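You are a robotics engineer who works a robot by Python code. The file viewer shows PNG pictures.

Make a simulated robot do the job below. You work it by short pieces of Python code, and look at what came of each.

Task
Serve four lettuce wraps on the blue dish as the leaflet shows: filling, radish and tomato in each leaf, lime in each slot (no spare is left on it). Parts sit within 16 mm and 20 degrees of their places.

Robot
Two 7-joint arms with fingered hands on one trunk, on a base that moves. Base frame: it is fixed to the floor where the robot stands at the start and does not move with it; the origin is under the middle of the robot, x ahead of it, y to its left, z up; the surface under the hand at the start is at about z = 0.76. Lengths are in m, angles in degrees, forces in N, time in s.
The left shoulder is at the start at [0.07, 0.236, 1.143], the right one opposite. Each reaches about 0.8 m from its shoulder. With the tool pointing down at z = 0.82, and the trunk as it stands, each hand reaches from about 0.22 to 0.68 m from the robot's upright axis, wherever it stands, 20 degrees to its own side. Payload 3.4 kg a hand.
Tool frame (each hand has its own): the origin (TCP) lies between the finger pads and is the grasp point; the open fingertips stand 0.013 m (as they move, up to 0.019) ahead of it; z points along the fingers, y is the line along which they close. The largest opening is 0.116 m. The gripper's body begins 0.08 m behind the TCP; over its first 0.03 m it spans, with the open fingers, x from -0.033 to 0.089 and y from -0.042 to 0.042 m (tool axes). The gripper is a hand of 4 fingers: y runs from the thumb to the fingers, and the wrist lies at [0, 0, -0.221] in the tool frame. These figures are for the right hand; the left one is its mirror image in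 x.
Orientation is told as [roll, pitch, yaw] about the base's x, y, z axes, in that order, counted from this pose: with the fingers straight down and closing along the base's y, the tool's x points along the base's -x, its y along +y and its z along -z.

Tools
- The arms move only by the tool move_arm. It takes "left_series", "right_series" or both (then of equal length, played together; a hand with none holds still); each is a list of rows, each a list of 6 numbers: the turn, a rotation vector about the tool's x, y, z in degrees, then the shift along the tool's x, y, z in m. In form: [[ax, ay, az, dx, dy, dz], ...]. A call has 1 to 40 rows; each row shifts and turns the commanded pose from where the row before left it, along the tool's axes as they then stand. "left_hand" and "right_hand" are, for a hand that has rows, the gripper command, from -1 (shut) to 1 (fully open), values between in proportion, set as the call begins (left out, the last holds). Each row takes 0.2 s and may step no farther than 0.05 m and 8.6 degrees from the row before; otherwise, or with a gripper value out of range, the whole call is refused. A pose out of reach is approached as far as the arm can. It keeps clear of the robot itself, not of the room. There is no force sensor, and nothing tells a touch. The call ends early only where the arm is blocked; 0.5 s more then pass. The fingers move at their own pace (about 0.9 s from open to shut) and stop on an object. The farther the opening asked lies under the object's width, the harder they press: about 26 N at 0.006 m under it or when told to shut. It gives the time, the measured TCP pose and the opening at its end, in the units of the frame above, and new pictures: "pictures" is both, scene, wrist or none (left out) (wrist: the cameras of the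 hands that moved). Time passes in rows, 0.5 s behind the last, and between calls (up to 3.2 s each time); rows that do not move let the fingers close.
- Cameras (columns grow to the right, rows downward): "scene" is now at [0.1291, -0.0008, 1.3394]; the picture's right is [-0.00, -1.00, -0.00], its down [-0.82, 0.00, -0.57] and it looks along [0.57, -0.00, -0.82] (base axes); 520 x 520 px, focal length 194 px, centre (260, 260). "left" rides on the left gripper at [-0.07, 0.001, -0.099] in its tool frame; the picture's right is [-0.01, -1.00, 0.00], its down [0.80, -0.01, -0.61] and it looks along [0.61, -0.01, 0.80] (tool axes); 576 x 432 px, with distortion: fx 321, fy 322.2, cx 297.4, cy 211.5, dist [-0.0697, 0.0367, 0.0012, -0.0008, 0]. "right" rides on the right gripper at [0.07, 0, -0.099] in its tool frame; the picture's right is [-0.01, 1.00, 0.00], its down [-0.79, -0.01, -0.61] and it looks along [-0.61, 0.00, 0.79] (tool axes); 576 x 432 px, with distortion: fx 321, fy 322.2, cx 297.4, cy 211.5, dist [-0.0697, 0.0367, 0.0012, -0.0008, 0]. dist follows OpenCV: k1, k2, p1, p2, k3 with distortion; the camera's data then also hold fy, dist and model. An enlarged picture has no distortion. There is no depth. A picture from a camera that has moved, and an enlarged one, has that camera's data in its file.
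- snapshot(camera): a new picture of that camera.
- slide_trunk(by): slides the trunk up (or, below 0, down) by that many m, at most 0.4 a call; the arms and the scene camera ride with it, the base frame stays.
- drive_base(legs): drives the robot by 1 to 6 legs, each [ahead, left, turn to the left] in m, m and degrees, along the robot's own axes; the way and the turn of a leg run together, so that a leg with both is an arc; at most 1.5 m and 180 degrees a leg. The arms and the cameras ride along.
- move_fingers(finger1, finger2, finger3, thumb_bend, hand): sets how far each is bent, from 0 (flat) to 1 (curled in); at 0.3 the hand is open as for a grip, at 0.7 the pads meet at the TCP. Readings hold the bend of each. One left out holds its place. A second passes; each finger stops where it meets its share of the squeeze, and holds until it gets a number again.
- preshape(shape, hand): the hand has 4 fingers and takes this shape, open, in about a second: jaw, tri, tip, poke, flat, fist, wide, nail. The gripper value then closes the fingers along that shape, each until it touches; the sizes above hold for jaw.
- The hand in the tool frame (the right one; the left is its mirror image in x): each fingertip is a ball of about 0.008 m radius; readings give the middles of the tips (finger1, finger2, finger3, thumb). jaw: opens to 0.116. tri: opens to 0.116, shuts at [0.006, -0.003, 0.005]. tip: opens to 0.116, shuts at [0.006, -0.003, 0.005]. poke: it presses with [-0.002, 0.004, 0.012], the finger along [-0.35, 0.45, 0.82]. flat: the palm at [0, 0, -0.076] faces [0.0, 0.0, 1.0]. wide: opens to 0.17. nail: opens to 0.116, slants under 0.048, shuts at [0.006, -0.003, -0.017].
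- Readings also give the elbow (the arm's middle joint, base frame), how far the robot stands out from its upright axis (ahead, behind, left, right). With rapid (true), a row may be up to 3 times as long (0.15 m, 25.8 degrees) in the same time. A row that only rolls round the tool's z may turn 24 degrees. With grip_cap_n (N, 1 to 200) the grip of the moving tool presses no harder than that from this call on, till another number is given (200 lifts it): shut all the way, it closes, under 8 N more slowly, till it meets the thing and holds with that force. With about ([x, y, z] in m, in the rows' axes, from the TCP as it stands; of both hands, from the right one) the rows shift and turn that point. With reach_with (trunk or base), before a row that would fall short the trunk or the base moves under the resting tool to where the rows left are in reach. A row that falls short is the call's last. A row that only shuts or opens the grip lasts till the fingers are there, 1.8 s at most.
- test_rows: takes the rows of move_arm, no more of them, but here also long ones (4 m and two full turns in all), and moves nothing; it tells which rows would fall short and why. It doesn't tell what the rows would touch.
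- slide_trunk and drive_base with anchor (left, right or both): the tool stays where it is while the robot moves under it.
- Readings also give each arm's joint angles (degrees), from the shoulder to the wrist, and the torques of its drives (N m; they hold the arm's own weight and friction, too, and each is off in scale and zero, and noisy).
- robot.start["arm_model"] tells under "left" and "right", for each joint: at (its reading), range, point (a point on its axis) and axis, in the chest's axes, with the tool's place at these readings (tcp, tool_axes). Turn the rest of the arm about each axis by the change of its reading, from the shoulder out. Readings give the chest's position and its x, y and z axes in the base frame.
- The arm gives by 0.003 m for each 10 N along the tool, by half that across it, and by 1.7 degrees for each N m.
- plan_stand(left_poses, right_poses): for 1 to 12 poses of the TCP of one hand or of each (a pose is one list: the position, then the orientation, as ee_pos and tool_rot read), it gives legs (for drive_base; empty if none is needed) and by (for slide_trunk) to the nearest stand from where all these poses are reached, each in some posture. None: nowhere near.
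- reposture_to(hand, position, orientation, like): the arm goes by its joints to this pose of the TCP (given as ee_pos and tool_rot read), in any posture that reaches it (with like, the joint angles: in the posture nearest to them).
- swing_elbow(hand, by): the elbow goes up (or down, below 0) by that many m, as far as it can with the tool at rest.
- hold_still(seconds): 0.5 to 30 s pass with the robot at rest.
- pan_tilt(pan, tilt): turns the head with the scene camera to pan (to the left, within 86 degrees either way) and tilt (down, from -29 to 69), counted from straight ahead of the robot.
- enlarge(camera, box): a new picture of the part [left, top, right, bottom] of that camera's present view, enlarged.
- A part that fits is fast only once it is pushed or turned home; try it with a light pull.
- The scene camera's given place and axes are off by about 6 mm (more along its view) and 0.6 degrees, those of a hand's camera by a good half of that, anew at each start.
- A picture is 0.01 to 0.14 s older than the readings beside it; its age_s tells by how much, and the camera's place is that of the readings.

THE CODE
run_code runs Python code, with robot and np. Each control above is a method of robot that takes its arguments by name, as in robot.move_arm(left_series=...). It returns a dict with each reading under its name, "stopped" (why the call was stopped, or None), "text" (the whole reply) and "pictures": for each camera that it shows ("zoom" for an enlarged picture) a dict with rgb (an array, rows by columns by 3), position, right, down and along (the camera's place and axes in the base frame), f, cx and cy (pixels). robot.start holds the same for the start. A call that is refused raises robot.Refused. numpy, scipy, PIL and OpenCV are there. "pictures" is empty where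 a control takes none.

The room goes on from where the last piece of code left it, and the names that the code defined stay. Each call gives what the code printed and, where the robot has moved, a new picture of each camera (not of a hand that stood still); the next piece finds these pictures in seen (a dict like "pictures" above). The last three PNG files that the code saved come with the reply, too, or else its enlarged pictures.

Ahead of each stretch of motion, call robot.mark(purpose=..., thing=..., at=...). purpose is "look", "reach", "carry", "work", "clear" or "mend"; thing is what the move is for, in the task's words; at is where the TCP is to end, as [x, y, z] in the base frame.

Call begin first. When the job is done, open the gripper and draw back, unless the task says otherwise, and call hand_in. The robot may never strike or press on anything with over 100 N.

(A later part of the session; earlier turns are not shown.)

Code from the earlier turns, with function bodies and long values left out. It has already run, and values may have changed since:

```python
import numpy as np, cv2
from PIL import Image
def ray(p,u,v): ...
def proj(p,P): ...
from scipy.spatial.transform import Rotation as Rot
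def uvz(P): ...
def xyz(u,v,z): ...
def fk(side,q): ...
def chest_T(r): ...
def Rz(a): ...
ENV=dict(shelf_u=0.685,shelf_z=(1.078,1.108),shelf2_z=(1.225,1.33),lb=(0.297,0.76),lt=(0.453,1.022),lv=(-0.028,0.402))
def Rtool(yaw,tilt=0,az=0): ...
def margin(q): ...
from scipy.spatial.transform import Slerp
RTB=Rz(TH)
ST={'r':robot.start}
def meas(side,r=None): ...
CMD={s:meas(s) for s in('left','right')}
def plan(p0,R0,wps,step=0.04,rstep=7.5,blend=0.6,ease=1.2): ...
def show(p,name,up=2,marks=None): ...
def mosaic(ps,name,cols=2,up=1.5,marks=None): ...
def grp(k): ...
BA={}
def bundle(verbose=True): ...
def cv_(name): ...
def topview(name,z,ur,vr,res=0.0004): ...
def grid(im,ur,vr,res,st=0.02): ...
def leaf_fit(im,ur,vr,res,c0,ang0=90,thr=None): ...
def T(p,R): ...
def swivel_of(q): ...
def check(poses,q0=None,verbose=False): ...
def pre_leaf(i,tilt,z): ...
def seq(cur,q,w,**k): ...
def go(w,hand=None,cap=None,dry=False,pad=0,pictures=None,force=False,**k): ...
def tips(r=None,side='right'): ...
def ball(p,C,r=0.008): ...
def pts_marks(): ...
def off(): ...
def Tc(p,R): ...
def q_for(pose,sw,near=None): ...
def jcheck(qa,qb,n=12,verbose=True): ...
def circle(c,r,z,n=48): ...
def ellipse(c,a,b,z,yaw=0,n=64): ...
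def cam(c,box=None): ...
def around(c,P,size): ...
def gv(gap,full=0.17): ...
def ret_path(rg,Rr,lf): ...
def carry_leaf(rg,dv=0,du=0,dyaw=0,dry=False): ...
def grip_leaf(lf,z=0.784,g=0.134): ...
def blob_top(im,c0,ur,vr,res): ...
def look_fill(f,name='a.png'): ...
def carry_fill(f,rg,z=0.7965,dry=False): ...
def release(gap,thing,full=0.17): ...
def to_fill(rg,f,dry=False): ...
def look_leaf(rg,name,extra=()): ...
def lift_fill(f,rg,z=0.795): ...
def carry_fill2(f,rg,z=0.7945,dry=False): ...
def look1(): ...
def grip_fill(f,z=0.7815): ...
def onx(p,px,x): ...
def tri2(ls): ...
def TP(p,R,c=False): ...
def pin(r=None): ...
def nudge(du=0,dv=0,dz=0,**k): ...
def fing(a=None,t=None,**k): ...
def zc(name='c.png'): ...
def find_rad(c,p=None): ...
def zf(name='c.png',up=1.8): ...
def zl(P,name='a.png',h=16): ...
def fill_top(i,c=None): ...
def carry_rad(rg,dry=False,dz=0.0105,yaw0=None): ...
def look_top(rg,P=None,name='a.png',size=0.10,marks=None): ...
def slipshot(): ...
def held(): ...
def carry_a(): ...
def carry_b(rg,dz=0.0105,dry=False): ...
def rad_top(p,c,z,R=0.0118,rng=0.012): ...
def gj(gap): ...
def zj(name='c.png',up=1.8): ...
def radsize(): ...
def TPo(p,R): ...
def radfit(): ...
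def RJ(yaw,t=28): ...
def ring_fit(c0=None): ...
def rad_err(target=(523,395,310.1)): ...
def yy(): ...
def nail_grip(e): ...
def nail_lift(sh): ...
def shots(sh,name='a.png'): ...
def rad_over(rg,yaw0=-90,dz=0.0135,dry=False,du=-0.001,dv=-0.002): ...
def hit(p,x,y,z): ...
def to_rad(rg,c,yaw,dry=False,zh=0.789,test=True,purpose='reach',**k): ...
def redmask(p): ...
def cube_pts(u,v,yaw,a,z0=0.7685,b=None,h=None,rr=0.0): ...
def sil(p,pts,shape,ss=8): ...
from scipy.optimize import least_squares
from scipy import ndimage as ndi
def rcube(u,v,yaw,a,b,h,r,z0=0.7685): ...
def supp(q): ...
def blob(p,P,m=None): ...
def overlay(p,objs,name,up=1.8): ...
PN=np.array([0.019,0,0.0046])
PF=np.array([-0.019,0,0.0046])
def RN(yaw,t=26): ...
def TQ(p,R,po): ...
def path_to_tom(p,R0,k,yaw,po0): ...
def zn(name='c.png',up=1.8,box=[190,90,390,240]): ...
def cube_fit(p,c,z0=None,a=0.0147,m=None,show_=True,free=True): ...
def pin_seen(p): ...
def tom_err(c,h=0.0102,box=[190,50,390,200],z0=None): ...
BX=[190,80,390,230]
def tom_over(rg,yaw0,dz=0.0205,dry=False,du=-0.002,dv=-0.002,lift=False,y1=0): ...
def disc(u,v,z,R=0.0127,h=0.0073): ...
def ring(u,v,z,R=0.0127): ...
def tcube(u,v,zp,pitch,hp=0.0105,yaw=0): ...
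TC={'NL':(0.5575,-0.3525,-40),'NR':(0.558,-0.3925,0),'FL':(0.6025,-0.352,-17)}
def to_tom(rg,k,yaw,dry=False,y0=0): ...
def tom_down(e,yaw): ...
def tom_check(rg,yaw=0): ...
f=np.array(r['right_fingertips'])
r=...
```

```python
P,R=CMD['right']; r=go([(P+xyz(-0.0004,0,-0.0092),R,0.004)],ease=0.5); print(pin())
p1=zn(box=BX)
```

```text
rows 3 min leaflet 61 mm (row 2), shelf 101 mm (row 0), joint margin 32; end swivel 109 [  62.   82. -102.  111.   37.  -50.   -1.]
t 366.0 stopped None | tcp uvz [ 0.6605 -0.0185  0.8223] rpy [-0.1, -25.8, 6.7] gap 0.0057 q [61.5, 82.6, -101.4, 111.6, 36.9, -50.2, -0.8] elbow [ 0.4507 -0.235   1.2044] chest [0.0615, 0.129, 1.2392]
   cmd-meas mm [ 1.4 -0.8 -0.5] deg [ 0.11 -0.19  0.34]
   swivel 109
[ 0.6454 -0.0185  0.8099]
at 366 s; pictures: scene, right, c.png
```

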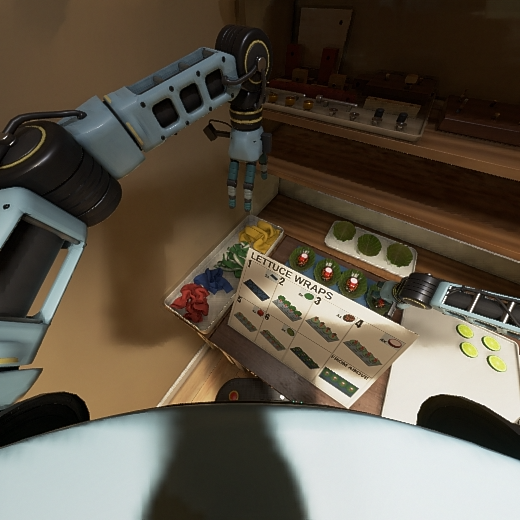

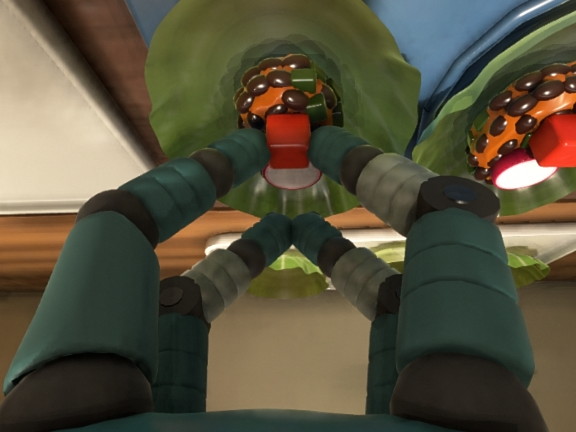

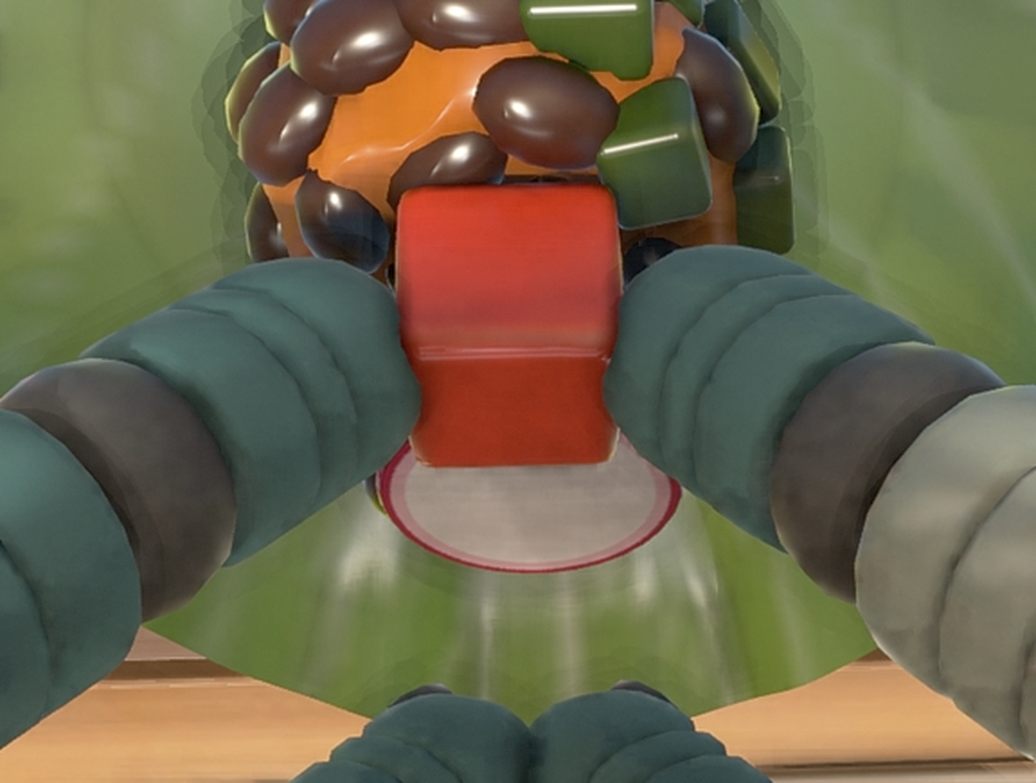

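```python
r=release(0.024,'tomato cube',0.116); p1=zn('c.png',box=BX)
ps=around('scene',xyz(0.684,-0.33,0.775),0.10); pl=around('left',xyz(0.5625,0.24,0.78),0.14)
pl['rgb']=(255*(pl['rgb']/255.)**0.6).astype(np.uint8)
mosaic([ps,pl],'a.png',2,1.6)
print({k:np.round(uvz(np.array(v)),4) for k,v in BA['P'].items() if k.startswith('slot')})
```

```text
rows 1 min leaflet 61 mm (row 0), shelf 103 mm (row 0), joint margin 33; end swivel 109 [  61.   82. -101.  111.   37.  -50.   -1.]
t 367.1 stopped None | tcp uvz [ 0.6604 -0.0185  0.8222] rpy [-0.1, -25.8, 6.7] gap 0.0234 q [61.4, 82.6, -101.4, 111.6, 36.9, -50.2, -0.8] elbow [ 0.4494 -0.2376  1.2059] chest [0.0615, 0.129, 1.2392]
   cmd-meas mm [ 1.5 -0.8 -0.4] deg [ 0.11 -0.19  0.34]
   swivel 109
{'slot1bl': array([0.5689, 0.0052, 0.7853]), 'slot1br': array([ 0.5694, -0.0424,  0.7853]), 'slot1fl': array([0.5554, 0.0052, 0.7853]), 'slot1fr': array([ 0.5559, -0.0423,  0.7853]), 'slot2bl': array([0.5688, 0.1082, 0.7852]), 'slot2br': array([0.5693, 0.0612, 0.7853]), 'slot2fl': array([0.5555, 0.1085, 0.7853]), 'slot2fr': array([0.5558, 0.0612, 0.7853]), 'slot3bl': array([0.5693, 0.2119, 0.7853]), 'slot3br': array([0.5696, 0.1646, 0.7853]), 'slot3fl': array([0.5558, 0.2119, 0.7853]), 'slot3fr': array([0.556 , 0.1642, 0.7852]), 'slot4bl': array([0.5697, 0.3155, 0.7853]), 'slot4br': array([0.5699, 0.2679, 0.7852]), 'slot4fl': array([0.5561, 0.3157, 0.7853]), 'slot4fr': array([0.5565, 0.268 , 0.7852])}
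at 367 s; pictures: scene, right, c.png, a.png
```

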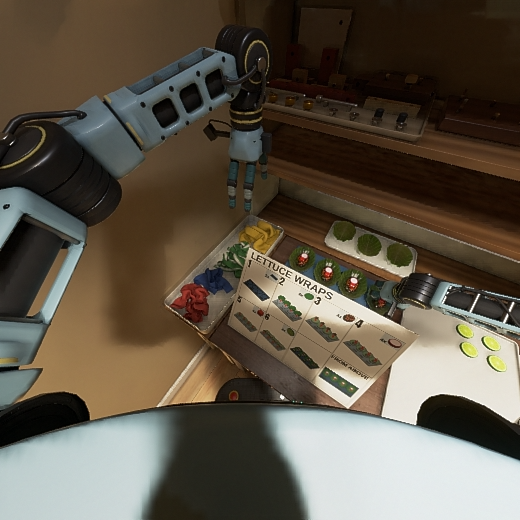

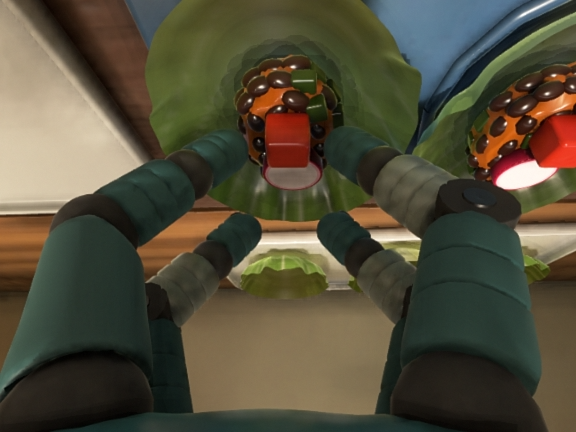

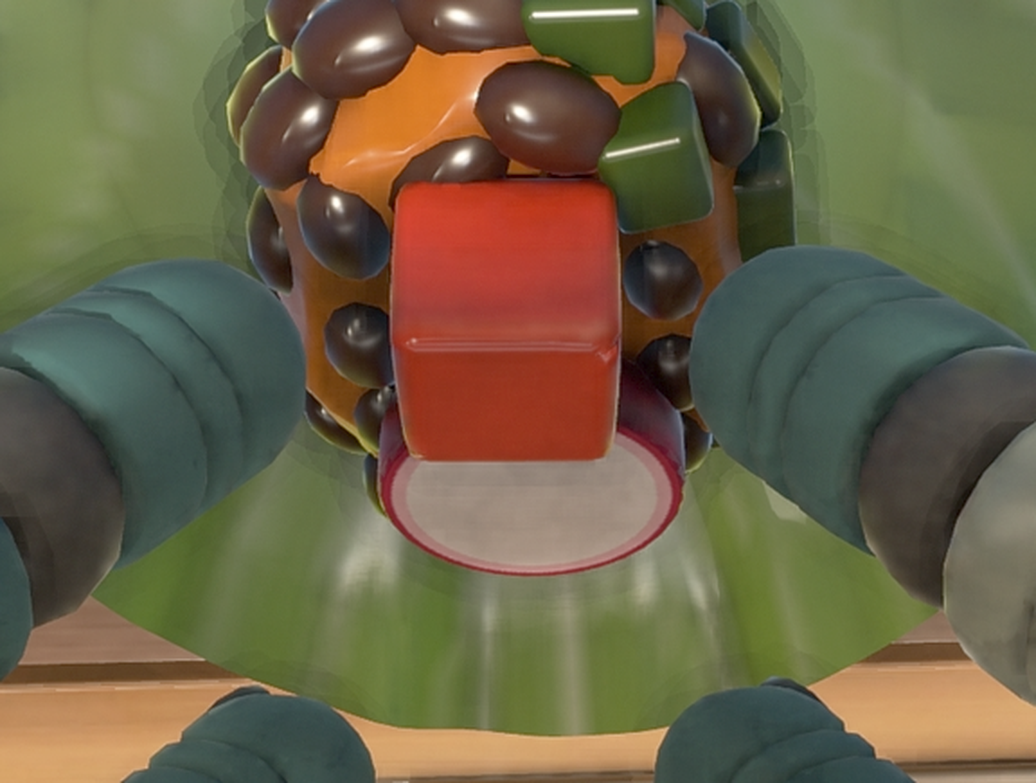

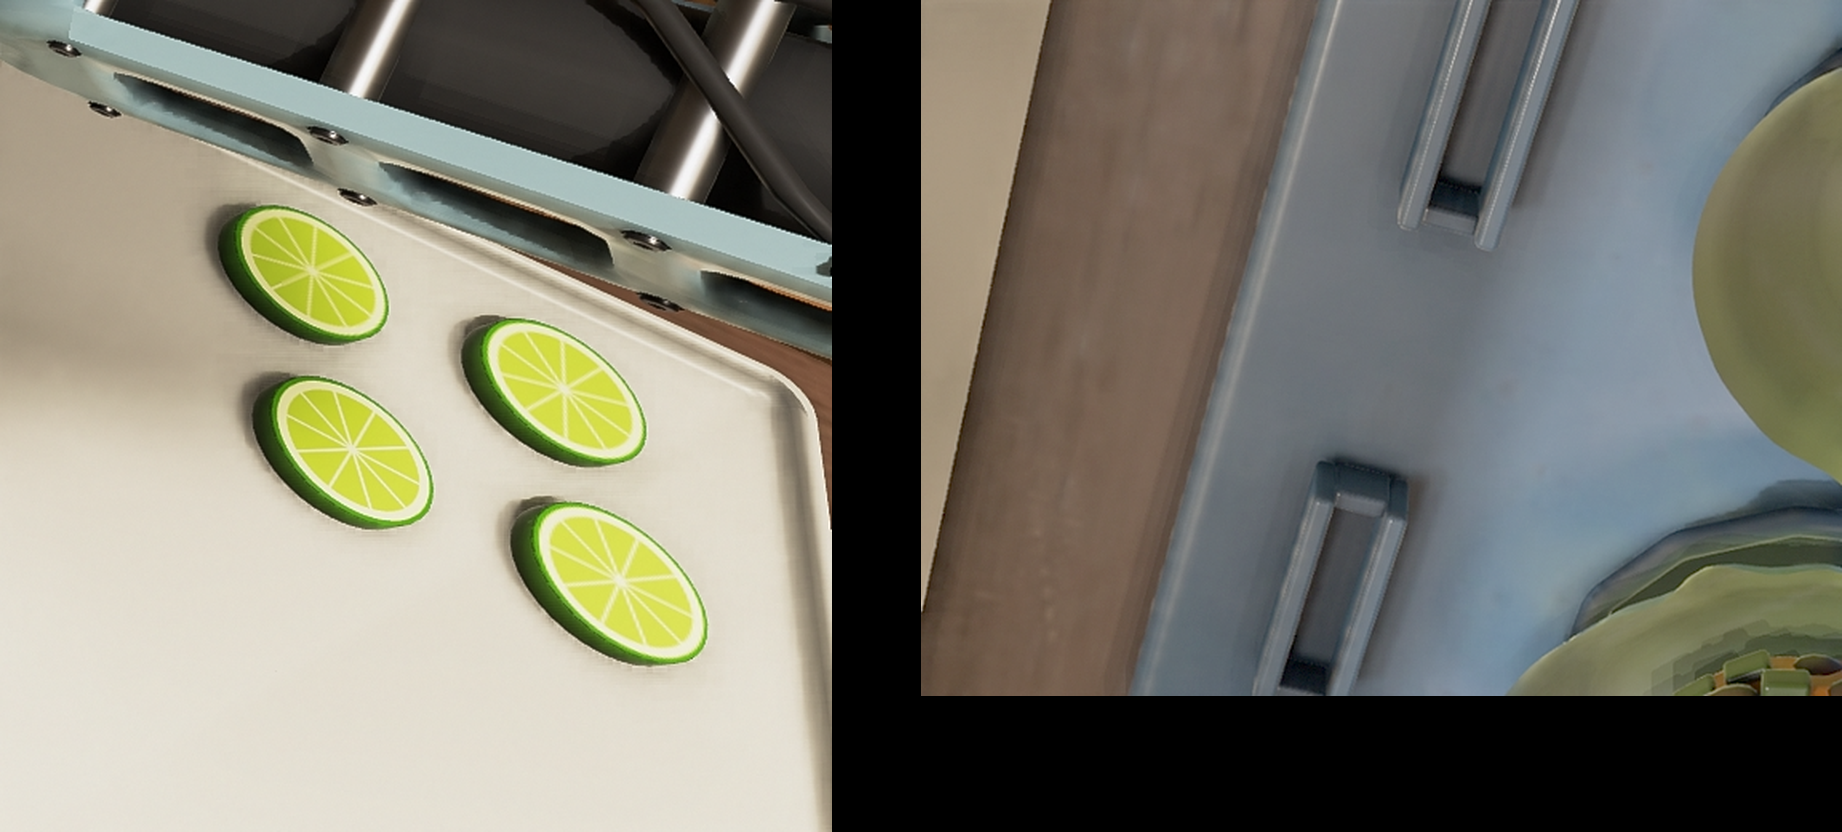

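```python
print(ENV)
LM={'NL':(0.6535,-0.3006),'NR':(0.6546,-0.3725),'FL':(0.7134,-0.2875),'FR':(0.7144,-0.3594)}
SL={1:(0.5624,-0.0186),2:(0.5624,0.0848),3:(0.5627,0.1882),4:(0.563,0.2918)}
def RL_(az,t): return Rtool(az+180,t,az)          # low pinch, far pair lower
def RS(t,roll=0): return Rtool(180,90-t,180)
def arm_pts(q):
    c,Rc=chest_T(ST['r']); _,_,pts,_=fk('right',q); return (pts@Rc.T+c)@RTB
def slerp(Ra,Rb,f): return Slerp([0,1],Rot.from_matrix([Ra,Rb]))(f).as_matrix()
p=pin(); t=73
for az in (-50,-30,-10):
    c=LM['NL']
    w=[(*TQ((p[0]-0.001,p[1]-0.001,0.833),RN(0),PN),0.014),TQ((0.62,-0.13,0.86),RN(-60),PN),TQ((0.62,-0.22,0.86),Rtool(-130,35,-40),PF),TQ((c[0]-0.02,c[1]+0.01,0.83),RL_(az,t-10),PF),TQ((*c,0.777),RL_(az,t),PF)]
    ps_=plan(*CMD['right'],w); print('az',az,end=' '); q=check(ps_); print(np.round(arm_pts(q)[[1,3,5]],3))
    for s in (4,1):
        u,v=SL[s]
        w2=[TQ((c[0]-0.005,c[1]+0.005,0.81),RL_(az,t),PF),TQ((0.60,-0.16,0.85),slerp(RL_(az,t),RS(t),0.6),PF),TQ((u+0.005,v-0.04 if s==1 else -0.02,0.85),RS(t),PF),TQ((u+0.004,v,0.84),RS(t),PF),TQ((u+0.004,v,0.80),RS(t),PF)]
        print('    slot',s,end=' '); q2=check(plan(*ps_[-1],w2),q)
```

```text
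{'shelf_u': 0.697, 'shelf_z': (1.076, 1.096), 'shelf2_z': (1.225, 1.33), 'lb': (0.297, 0.76), 'lt': (0.455, 1.019), 'lv': (-0.028, 0.402)}
az -50 rows 36 min leaflet 62 mm (row 0), shelf 81 mm (row 10), joint margin -85; end swivel 156 [  59.   68. -137.   84.   13.  -81.  257.]
[[ 0.261 -0.041  1.239]
 [ 0.473 -0.196  1.157]
 [ 0.518 -0.139  0.861]]
    slot 4 rows 25 min leaflet 70 mm (row 5), shelf 8 mm (row 15), joint margin -83; end swivel 103 [  72.   14. -107.   41.  110.  -72.  145.]
    slot 1 rows 18 min leaflet 70 mm (row 5), shelf 13 mm (row 15), joint margin -83; end swivel 116 [  78.   71. -117.   89.  101.  -62.  135.]
az -30 rows 34 min leaflet 62 mm (row 0), shelf 81 mm (row 10), joint margin -101; end swivel -174 [  68.   63. -164.   87.   -2.  -79.  273.]
[[ 0.261 -0.041  1.239]
 [ 0.485 -0.183  1.165]
 [ 0.471 -0.195  0.861]]
    slot 4 rows 24 min leaflet 86 mm (row 23), shelf 8 mm (row 15), joint margin -128; end swivel -173 [  87.  -10. -187.   41.   20.   61.  300.]
    slot 1 rows 17 min leaflet 90 mm (row 6), shelf 13 mm (row 14), joint margin -99; end swivel -173 [ 108.   23. -194.   89.   14.   35.  264.]
az -10 rows 33 min leaflet 62 mm (row 0), shelf 81 mm (row 10), joint margin -31; end swivel 33 [ 158.  178. -122.   81.  -70.   19.  174.]
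[[ 0.261 -0.041  1.239]
 [ 0.207 -0.116  0.98 ]
 [ 0.446 -0.264  0.861]]
    slot 4 rows 23 min leaflet 64 mm (row 22), shelf 8 mm (row 14), joint margin -37; end swivel 95 [ 69.  14. -98.  41. 101. -75. 146.]
    slot 1 rows 17 min leaflet 116 mm (row 16), shelf 13 mm (row 14), joint margin -36; end swivel 111 [  68.   72. -105.   89.   98.  -65.  136.]
at 367 s; pictures: none, as the robot has not moved
```

```python
def ik_sw(pose,q0,sw):
    c,Rc=chest_T(ST['r'])
    def f(q):
        pc,Rn,_,_=fk('right',q)
        return np.r_[(Rc.T@(pose[0]-c)-pc)*1000,Rot.from_matrix(Rc.T@pose[1]@Rn.T).as_rotvec(degrees=True)*3,((swivel_of(q)-sw+180)%360-180)]
    s=least_squares(f,np.array(q0,float)); return s.x,s.cost
t=73
for k in LM:
    for az in (-60,-45,-30,-15):
        out=[]
        for sw in (100,115,130,145,160):
            q,cst=ik_sw(TQ((*LM[k],0.777),RL_(az,t),PF),[70,75,-125,80,-150,80,80],sw)
            out.append('sw%d J2 %3.0f J3 %4.0f J5 %4.0f J6 %3.0f J7 %3.0f m%3.0f%s'%(sw,q[1],q[2],q[4],q[5],q[6],margin(q),'' if cst<1 else '!'))
        print(k,az,' | '.join(out))
```

```text
NL -60 sw100 J2  58 J3  -29 J5 -193 J6  86 J7  44 m-29 | sw115 J2  66 J3  -53 J5 -182 J6  87 J7  54 m-18 | sw130 J2  69 J3  -87 J5 -170 J6  86 J7  63 m -6 | sw145 J2  67 J3 -123 J5 -159 J6  84 J7  71 m  5 | sw160 J2  60 J3 -148 J5 -148 J6  80 J7  80 m -1
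NL -45 sw100 J2  54 J3  -11 J5 -211 J6  73 J7  41 m-47 | sw115 J2  64 J3  -27 J5 -202 J6  77 J7  50 m-38 | sw130 J2  72 J3  -55 J5 -193 J6  80 J7  60 m-29 | sw145 J2  74 J3 -100 J5 -183 J6  81 J7  69 m-19 | sw160 J2  69 J3 -139 J5 -173 J6  81 J7  79 m -9
NL -30 sw100 J2  46 J3    4 J5 -231 J6  54 J7  42 m-67 | sw115 J2  57 J3   -7 J5 -223 J6  61 J7  50 m-59 | sw130 J2  67 J3  -22 J5 -216 J6  67 J7  58 m-52 | sw145 J2  76 J3  -53 J5 -207 J6  73 J7  67 m-43 | sw160 J2  78 J3 -109 J5 -199 J6  76 J7  76 m-35
NL -15 sw100 J2  39 J3   14 J5 -257 J6  35 J7  55 m-93 | sw115 J2  50 J3    5 J5 -249 J6  44 J7  60 m-85 | sw130 J2  60 J3   -6 J5 -241 J6  53 J7  65 m-77 | sw145 J2 110 J3 -202 J5 -233 J6  61 J7  71 m-69 | sw160 J2  78 J3  -56 J5 -224 J6  68 J7  78 m-60
NR -60 sw100 J2  55 J3  -12 J5 -200 J6  73 J7  41 m-36 | sw115 J2  64 J3  -29 J5 -190 J6  75 J7  50 m-26 | sw130 J2  71 J3  -56 J5 -179 J6  76 J7  59 m-15 | sw145 J2  73 J3  -96 J5 -169 J6  75 J7  67 m -5 | sw160 J2  69 J3 -133 J5 -159 J6  73 J7  76 m  5
NR -45 sw100 J2  49 J3    3 J5 -218 J6  59 J7  41 m-54 | sw115 J2  59 J3   -9 J5 -210 J6  63 J7  50 m-46 | sw130 J2  68 J3  -26 J5 -201 J6  67 J7  59 m-37 | sw145 J2  76 J3  -58 J5 -193 J6  70 J7  68 m-29 | sw160 J2  77 J3 -110 J5 -184 J6  71 J7  77 m-20
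NR -30 sw100 J2  42 J3   14 J5 -240 J6  41 J7  49 m-76 | sw115 J2  52 J3    4 J5 -233 J6  48 J7  56 m-69 | sw130 J2  62 J3   -8 J5 -225 J6  55 J7  63 m-61 | sw145 J2  71 J3  -26 J5 -217 J6  61 J7  71 m-53 | sw160 J2  78 J3  -63 J5 -209 J6  65 J7  79 m-45
NR -15 sw100 J2  39 J3   21 J5 -280 J6  27 J7  78 m-116 | sw115 J2  47 J3   11 J5 -267 J6  36 J7  78 m-103 | sw130 J2  56 J3    0 J5 -256 J6  44 J7  80 m-92 | sw145 J2  65 J3  -14 J5 -245 J6  51 J7  83 m-81 | sw160 J2 106 J3 -216 J5 -236 J6  58 J7  88 m-72
FL -60 sw100 J2  57 J3  -47 J5 -187 J6  81 J7  43 m-23 | sw115 J2  62 J3  -72 J5 -176 J6  81 J7  51 m-12 | sw130 J2  62 J3 -100 J5 -164 J6  80 J7  58 m  0 | sw145 J2  59 J3 -126 J5 -152 J6  77 J7  66 m 12 | sw160 J2  53 J3 -147 J5 -141 J6  73 J7  72 m -0
FL -45 sw100 J2  58 J3  -27 J5 -204 J6  70 J7  41 m-40 | sw115 J2  65 J3  -50 J5 -194 J6  73 J7  50 m-30 | sw130 J2  69 J3  -82 J5 -184 J6  74 J7  59 m-20 | sw145 J2  68 J3 -118 J5 -174 J6  74 J7  67 m-10 | sw160 J2  61 J3 -145 J5 -165 J6  73 J7  76 m -1
FL -30 sw100 J2  54 J3   -9 J5 -222 J6  54 J7  42 m-58 | sw115 J2  63 J3  -25 J5 -215 J6  60 J7  50 m-51 | sw130 J2  71 J3  -51 J5 -207 J6  65 J7  59 m-43 | sw145 J2  74 J3  -93 J5 -198 J6  68 J7  68 m-34 | sw160 J2  70 J3 -133 J5 -189 J6  70 J7  77 m-25
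FL -15 sw100 J2  49 J3    4 J5 -247 J6  37 J7  53 m-83 | sw115 J2  59 J3   -9 J5 -239 J6  44 J7  59 m-75 | sw130 J2  68 J3  -26 J5 -232 J6  52 J7  66 m-68 | sw145 J2  75 J3  -56 J5 -223 J6  58 J7  73 m-59 | sw160 J2  77 J3 -106 J5 -215 J6  64 J7  81 m-51
FR -60 sw100 J2  57 J3  -31 J5 -193 J6  70 J7  41 m-29 | sw115 J2  63 J3  -53 J5 -183 J6  71 J7  48 m-19 | sw130 J2  66 J3  -81 J5 -172 J6  70 J7  55 m -8 | sw145 J2  65 J3 -110 J5 -161 J6  69 J7  63 m  3 | sw160 J2  61 J3 -136 J5 -150 J6  66 J7  70 m 11
FR -45 sw100 J2  55 J3  -13 J5 -210 J6  58 J7  41 m-46 | sw115 J2  63 J3  -30 J5 -202 J6  61 J7  49 m-38 | sw130 J2  70 J3  -56 J5 -193 J6  63 J7  58 m-29 | sw145 J2  72 J3  -92 J5 -184 J6  64 J7  67 m-20 | sw160 J2  69 J3 -128 J5 -175 J6  64 J7  75 m-11
FR -30 sw100 J2  51 J3    1 J5 -231 J6  41 J7  48 m-67 | sw115 J2  60 J3  -12 J5 -224 J6  47 J7  56 m-60 | sw130 J2  68 J3  -31 J5 -217 J6  53 J7  63 m-53 | sw145 J2  74 J3  -61 J5 -209 J6  57 J7  72 m-45 | sw160 J2  75 J3 -105 J5 -200 J6  60 J7  80 m-36
FR -15 sw100 J2  48 J3   10 J5 -269 J6  28 J7  74 m-105 | sw115 J2  56 J3   -2 J5 -257 J6  35 J7  76 m-93 | sw130 J2  64 J3  -17 J5 -247 J6  42 J7  80 m-83 | sw145 J2  71 J3  -39 J5 -237 J6  49 J7  84 m-73 | sw160 J2  75 J3  -74 J5 -228 J6  54 J7  90 m-64
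at 367 s; pictures: none, as the robot has not moved
```

```python
P,R=meas('right')
pl=around('left',P-R[:,2]*0.12,0.33); pl['rgb']=(255*(pl['rgb']/255.)**0.6).astype(np.uint8)
def draw(p,lines,name,up=1.8):
    im=cv2.resize(p['rgb'],None,fx=up,fy=up,interpolation=cv2.INTER_CUBIC)
    for L in lines:
        q=((proj(p,np.array(L))+0.5)*up).round().astype(np.int32); cv2.polylines(im,[q],False,(0,255,255),1)
    Image.fromarray(im).save(name)
tl=lambda x,y,z: P+R@np.array([x,y,z])
L=[[tl(x,0,0.01),tl(x,0,-0.26)] for x in (-0.06,-0.04,0,0.04)]+[[tl(-0.07,0,z),tl(0.05,0,z)] for z in (0,-0.05,-0.1,-0.15,-0.2,-0.25)]
draw(pl,L,'a.png')
ps=around('scene',P-R[:,2]*0.14,0.3); ps['rgb']=(255*(ps['rgb']/255.)**0.6).astype(np.uint8); draw(ps,L,'b.png')
```

```text
at 367 s; pictures: a.png, b.png
```

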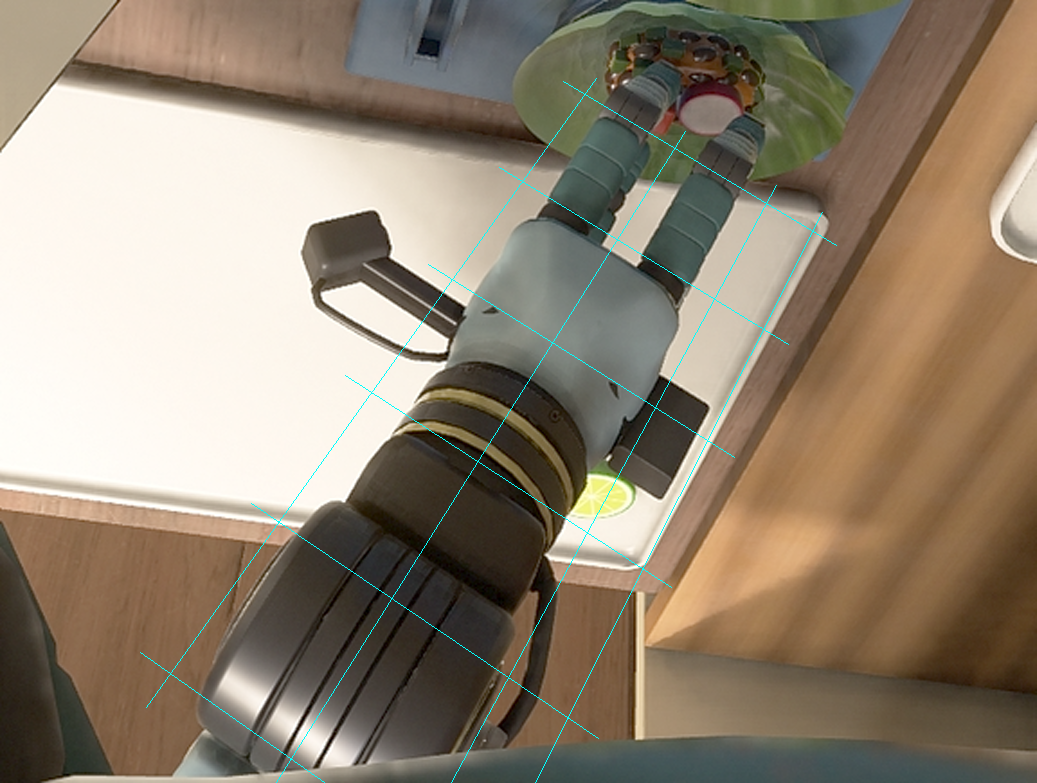

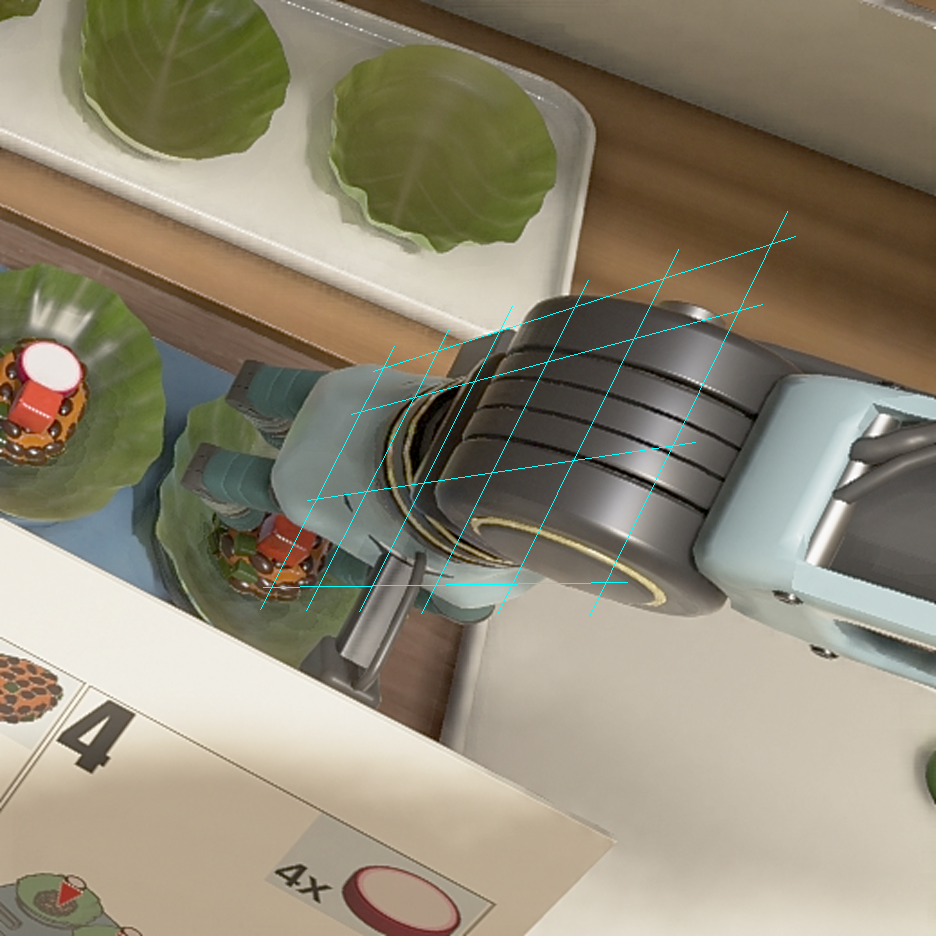

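```python
Bc=tl(-0.047,0,-0.105)
a=around('left',Bc,0.05); b=around('scene',Bc,0.05)
for p_ in (a,b): p_['rgb']=(255*(p_['rgb']/255.)**0.5).astype(np.uint8)
L=[[tl(x,0,-0.07),tl(x,0,-0.14)] for x in (-0.06,-0.05,-0.04,-0.033)]+[[tl(-0.06,0,z),tl(-0.03,0,z)] for z in (-0.08,-0.1,-0.12,-0.14)]
draw(a,L,'a.png'); draw(b,L,'b.png')
```

```text
at 367 s; pictures: a.png, b.png
```

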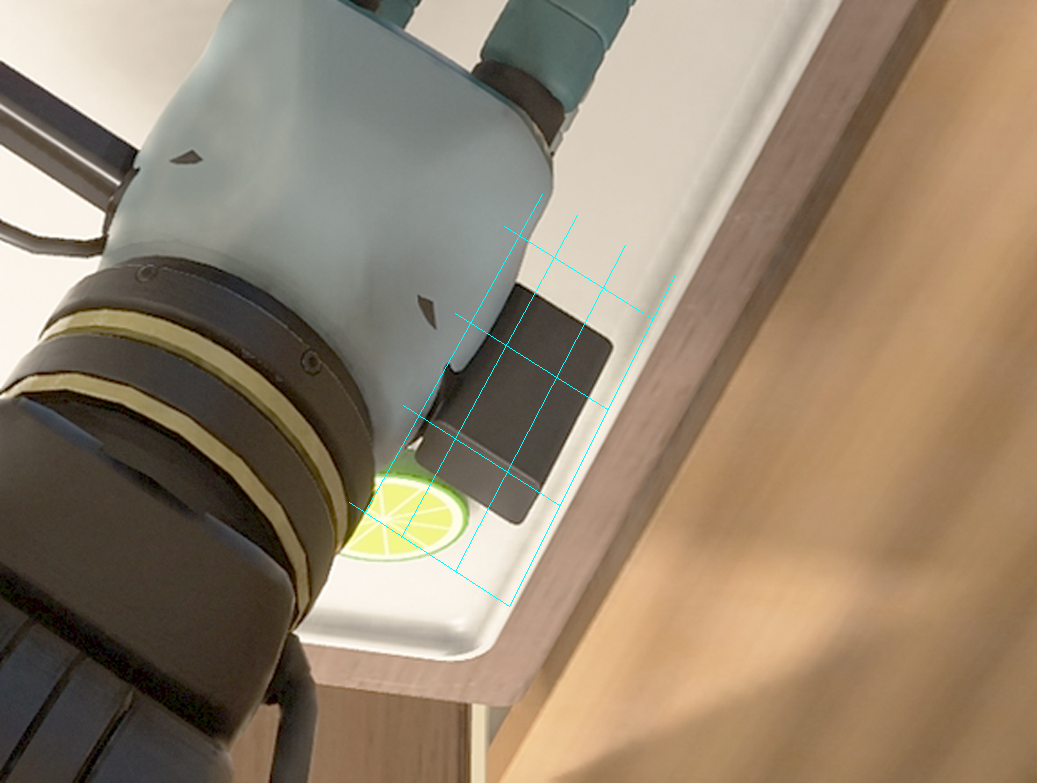

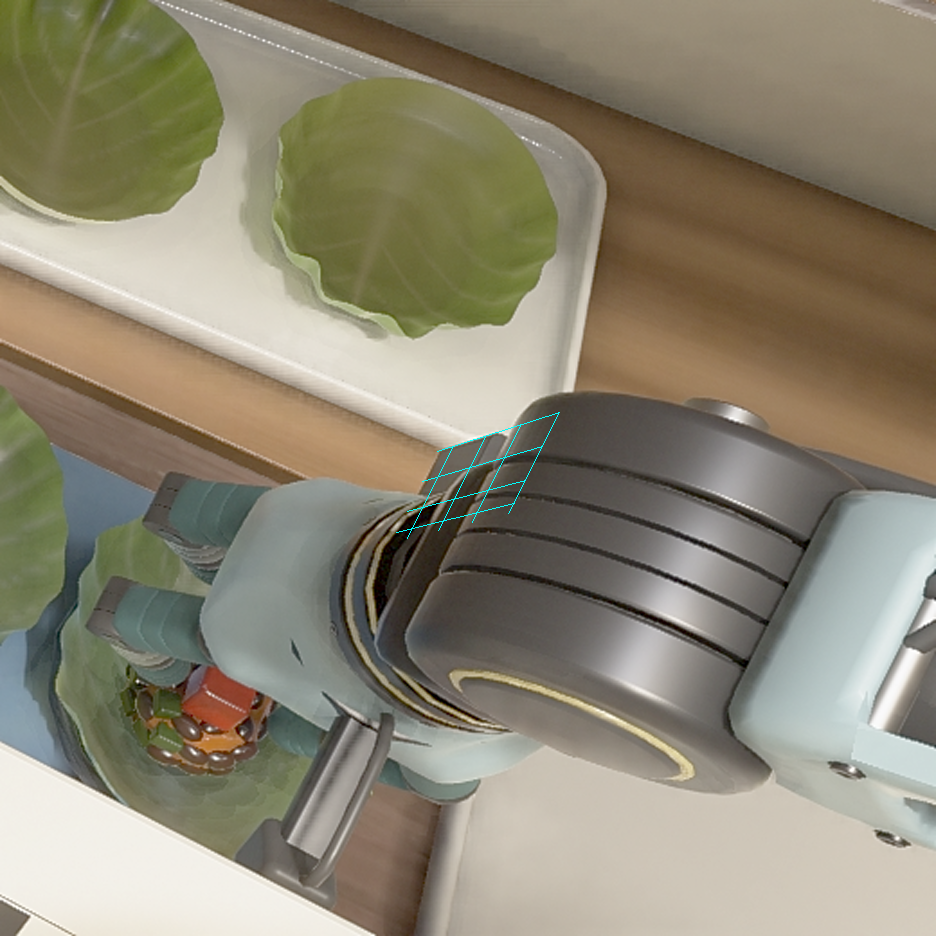

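```python
for pa,pb in (((612,345),(440,450)),((542,487),(503,433))):
    X,d=tri2([ray(a,pa[0]/1.8,pa[1]/1.8),ray(b,pb[0]/1.8,pb[1]/1.8)]); print(np.round(R.T@(X-P),4),np.round(d,4))
pl=cam('left',[120,20,300,300]); pl['rgb']=(255*(pl['rgb']/255.)**0.8).astype(np.uint8); show(pl,'a.png',2.2); print(pl['rgb'].shape)
pk=around('left',xyz(*LM['NL'],0.772),0.03); show(pk,'b.png',1.8)
pks=around('scene',xyz(*LM['NL'],0.772),0.03); show(pks,'c.png',1.8)
```

```text
[-0.0547  0.0051 -0.0918] [0.0013 0.0013]
[-0.0559  0.0025 -0.1204] [0.0005 0.0005]
(435, 576, 3)
at 367 s; pictures: a.png, b.png, c.png
```

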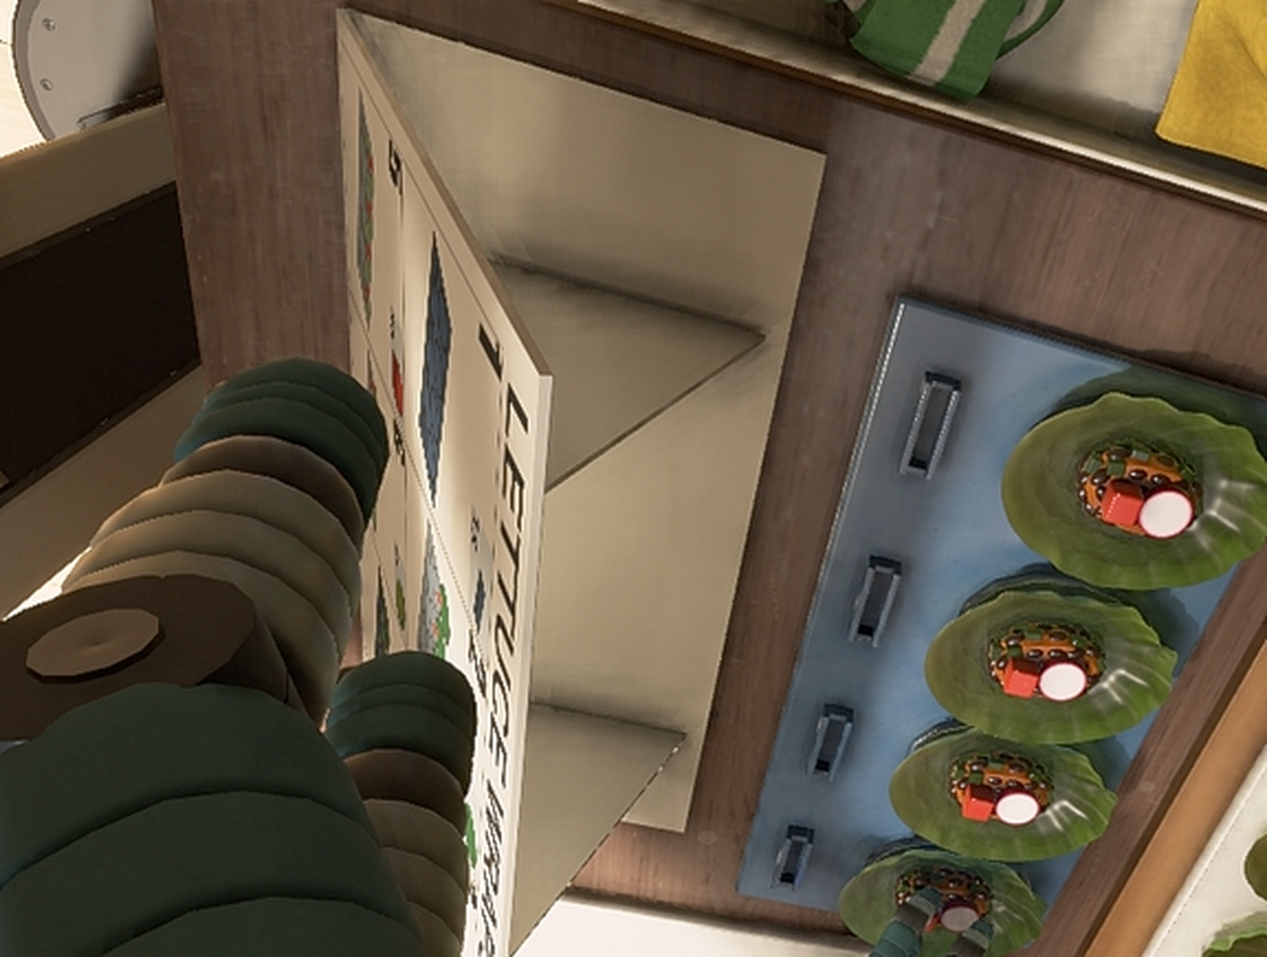

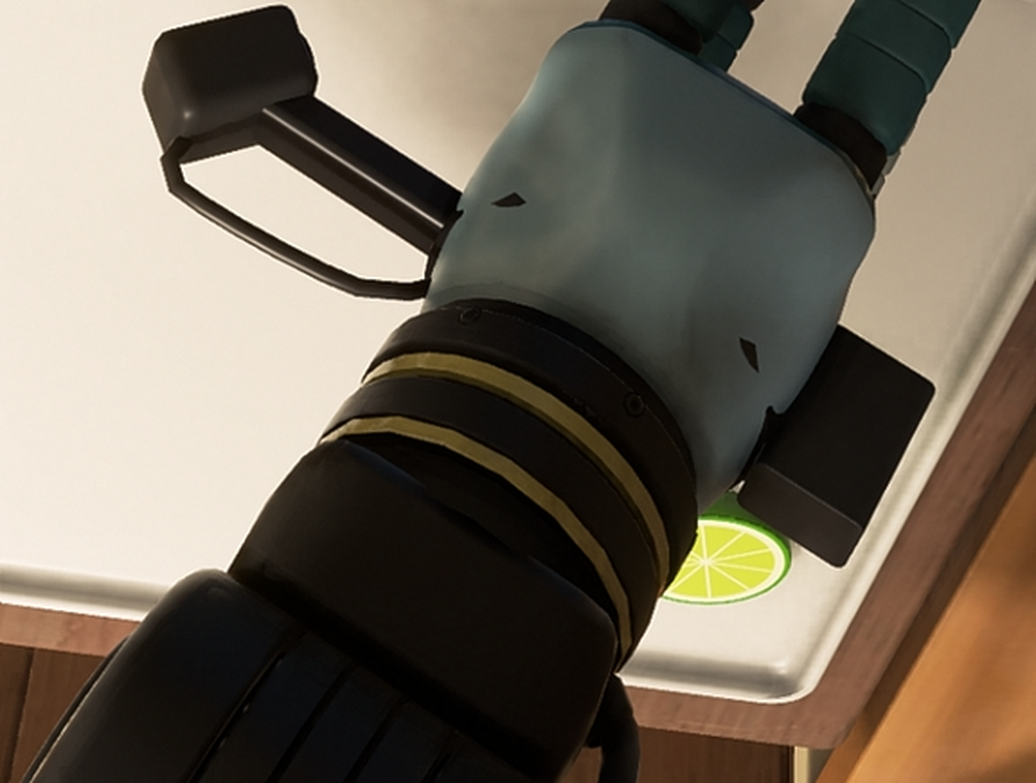

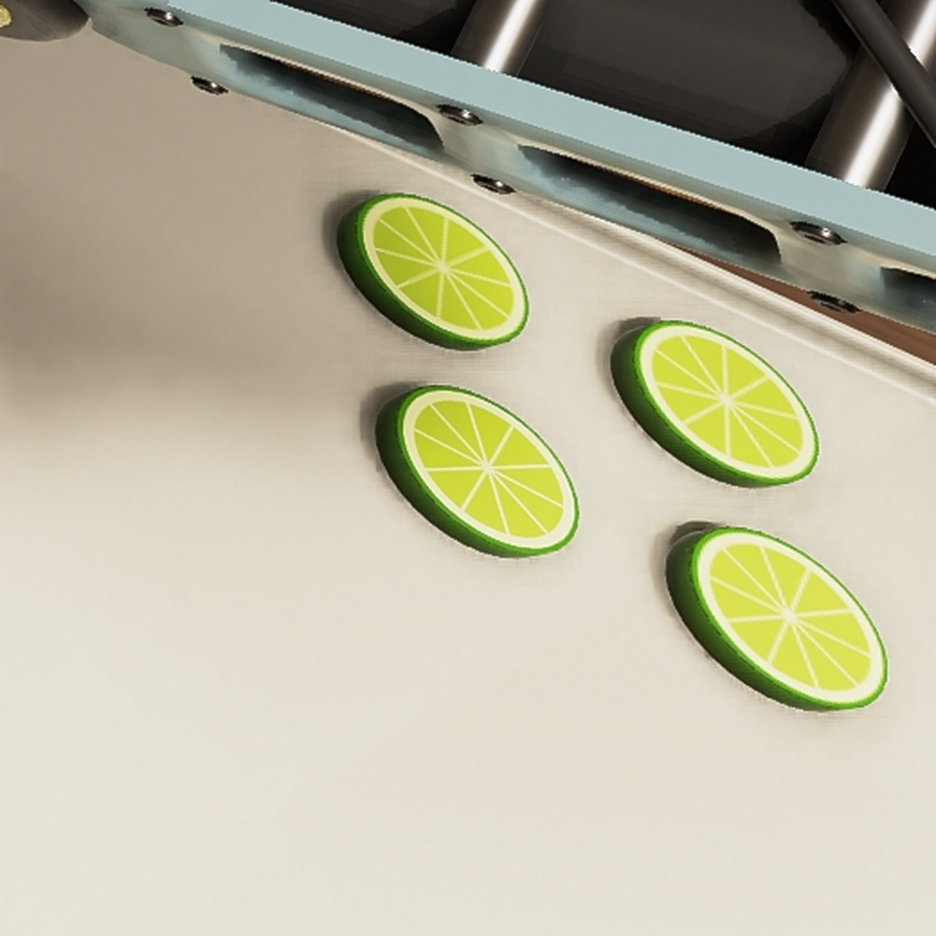

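```python
def hitv(p,x,y,v):
    o,d=ray(p,x,y); o=uvz(o); d=d@RTB; return o+d*(v-o[1])/d[1]
for tip,pt in (((765,337),(548,490)),((685,735),(512,955))):
    A=hit(pl,tip[0]/2.2,tip[1]/2.2,0.764); print(A,hitv(pl,pt[0]/2.2,pt[1]/2.2,A[1]))
print('top corner',hitv(pl,551/2.2,376/2.2,0.402),hitv(pl,540/2.2,376/2.2,0.402), hit(pl,551/2.2,376/2.2,1.017), hit(pl,511/2.2,955/2.2,1.017))
def limemask(p):
    im=p['rgb'].astype(np.float32); return ((im[...,1]-im[...,2])/(im[...,1]+12)>0.42)&(im[...,1]>im[...,0]*0.97)
def cyl(u,v,z0,R_,h,n=90):
    t_=np.linspace(0,2*np.pi,n,endpoint=False); c=np.stack([u+R_*np.cos(t_),v+R_*np.sin(t_)],1)
    return np.vstack([np.c_[c,np.full(n,z0)],np.c_[c,np.full(n,z0+h)]])@RTB.T
for k in LM:
    S_=supp(blob(pks,xyz(*LM[k],0.772),limemask(pks)))+0.5
    s=least_squares(lambda x: supp(proj(pks,cyl(x[0]/1e3,x[1]/1e3,0.7685,x[2]/1e3,x[3]/1e3)))-S_,[LM[k][0]*1e3,LM[k][1]*1e3,22,7.5],diff_step=1e-5,loss='soft_l1'); print(k,np.round(s.x,2),round(s.cost,1))
```

```text
[0.4823 0.3061 0.764 ] [0.4324 0.3061 0.9365]
[0.4825 0.0525 0.764 ] [0.4331 0.0525 0.9336]
top corner [0.4573 0.402  1.0486] [0.4555 0.402  1.0497] [0.4497 0.3862 1.017 ] [0.4518 0.1721 1.017 ]
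NL [ 659.25 -306.2   -18.78    0.09] 0.9
NR [ 652.06 -374.18   -4.05   -5.55] 60.2
FL [ 719.93 -293.15   18.94   -0.14] 1.2
FR [ 720.93 -355.42    9.01   13.25] 105.7
at 367 s; pictures: none, as the robot has not moved
```

```python
ps1=cam('scene',[228,226,272,270]); ps2=cam('scene',[396,312,440,356]); mosaic([ps1,ps2],'a.png',2,1.6)
def limemask(p):
    im=p['rgb'].astype(np.float32); m=(im[...,1]>im[...,0]*1.06+1)&(im[...,1]>im[...,2]*1.25+2); return ndi.binary_fill_holes(ndi.binary_closing(m,iterations=2))
for k in LM:
    S_=supp(blob(pks,xyz(*LM[k],0.772),limemask(pks)))+0.5
    s=least_squares(lambda x: supp(proj(pks,cyl(x[0]/1e3,x[1]/1e3,0.7685,x[2]/1e3,x[3]/1e3)))-S_,[LM[k][0]*1e3,LM[k][1]*1e3,22,7.5],diff_step=1e-5,loss='soft_l1'); print(k,np.round(s.x,2),round(s.cost,1))
Image.fromarray((limemask(pks)*255).astype(np.uint8)).save('b.png')
```

```text
NL [ 654.16 -301.29   22.73    6.93] 6.5
NR [ 655.25 -373.21   22.62    7.31] 9.2
FL [ 714.04 -288.1    22.79    7.16] 4.3
FR [ 715.31 -360.41   22.7     7.06] 8.2
at 367 s; pictures: a.png, b.png
```

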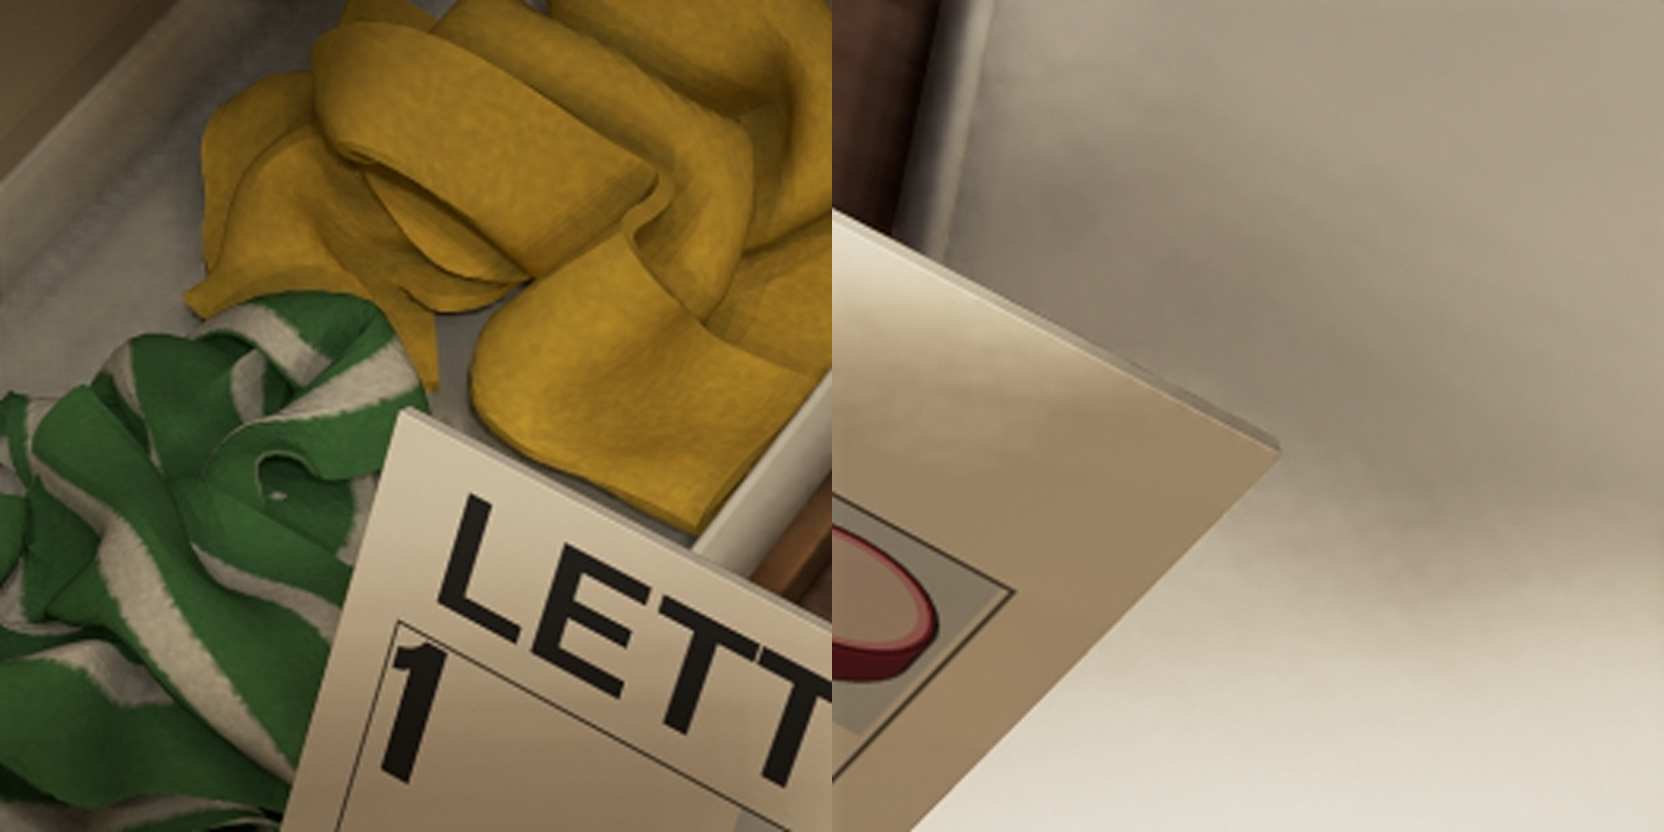

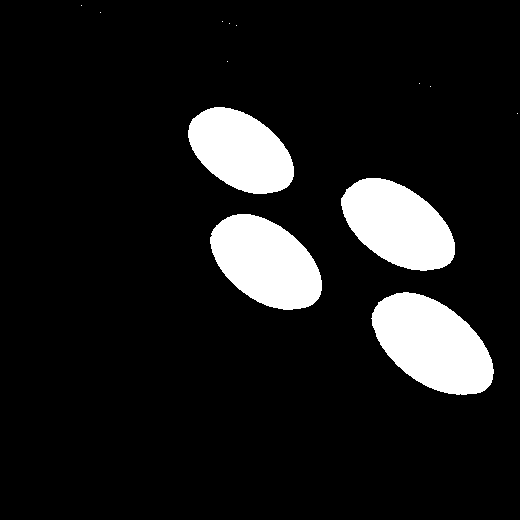

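```python
X,d=tri2([ray(pl,551/2.2,376/2.2),ray(ps1,408/1.6,406/1.6)]); print(uvz(X),d); zt=uvz(X)[2]; print(hit(ps2,(1277-832)/1.6,441/1.6,zt), hit(pl,511/2.2,955/2.2,zt))
```

```text
[0.4507 0.3898 1.0233] [np.float64(0.0007037775617715703), np.float64(0.0007037775617715305)]
[ 0.4523 -0.0322  1.0233] [0.4532 0.1811 1.0233]
at 367 s; pictures: none, as the robot has not moved
```

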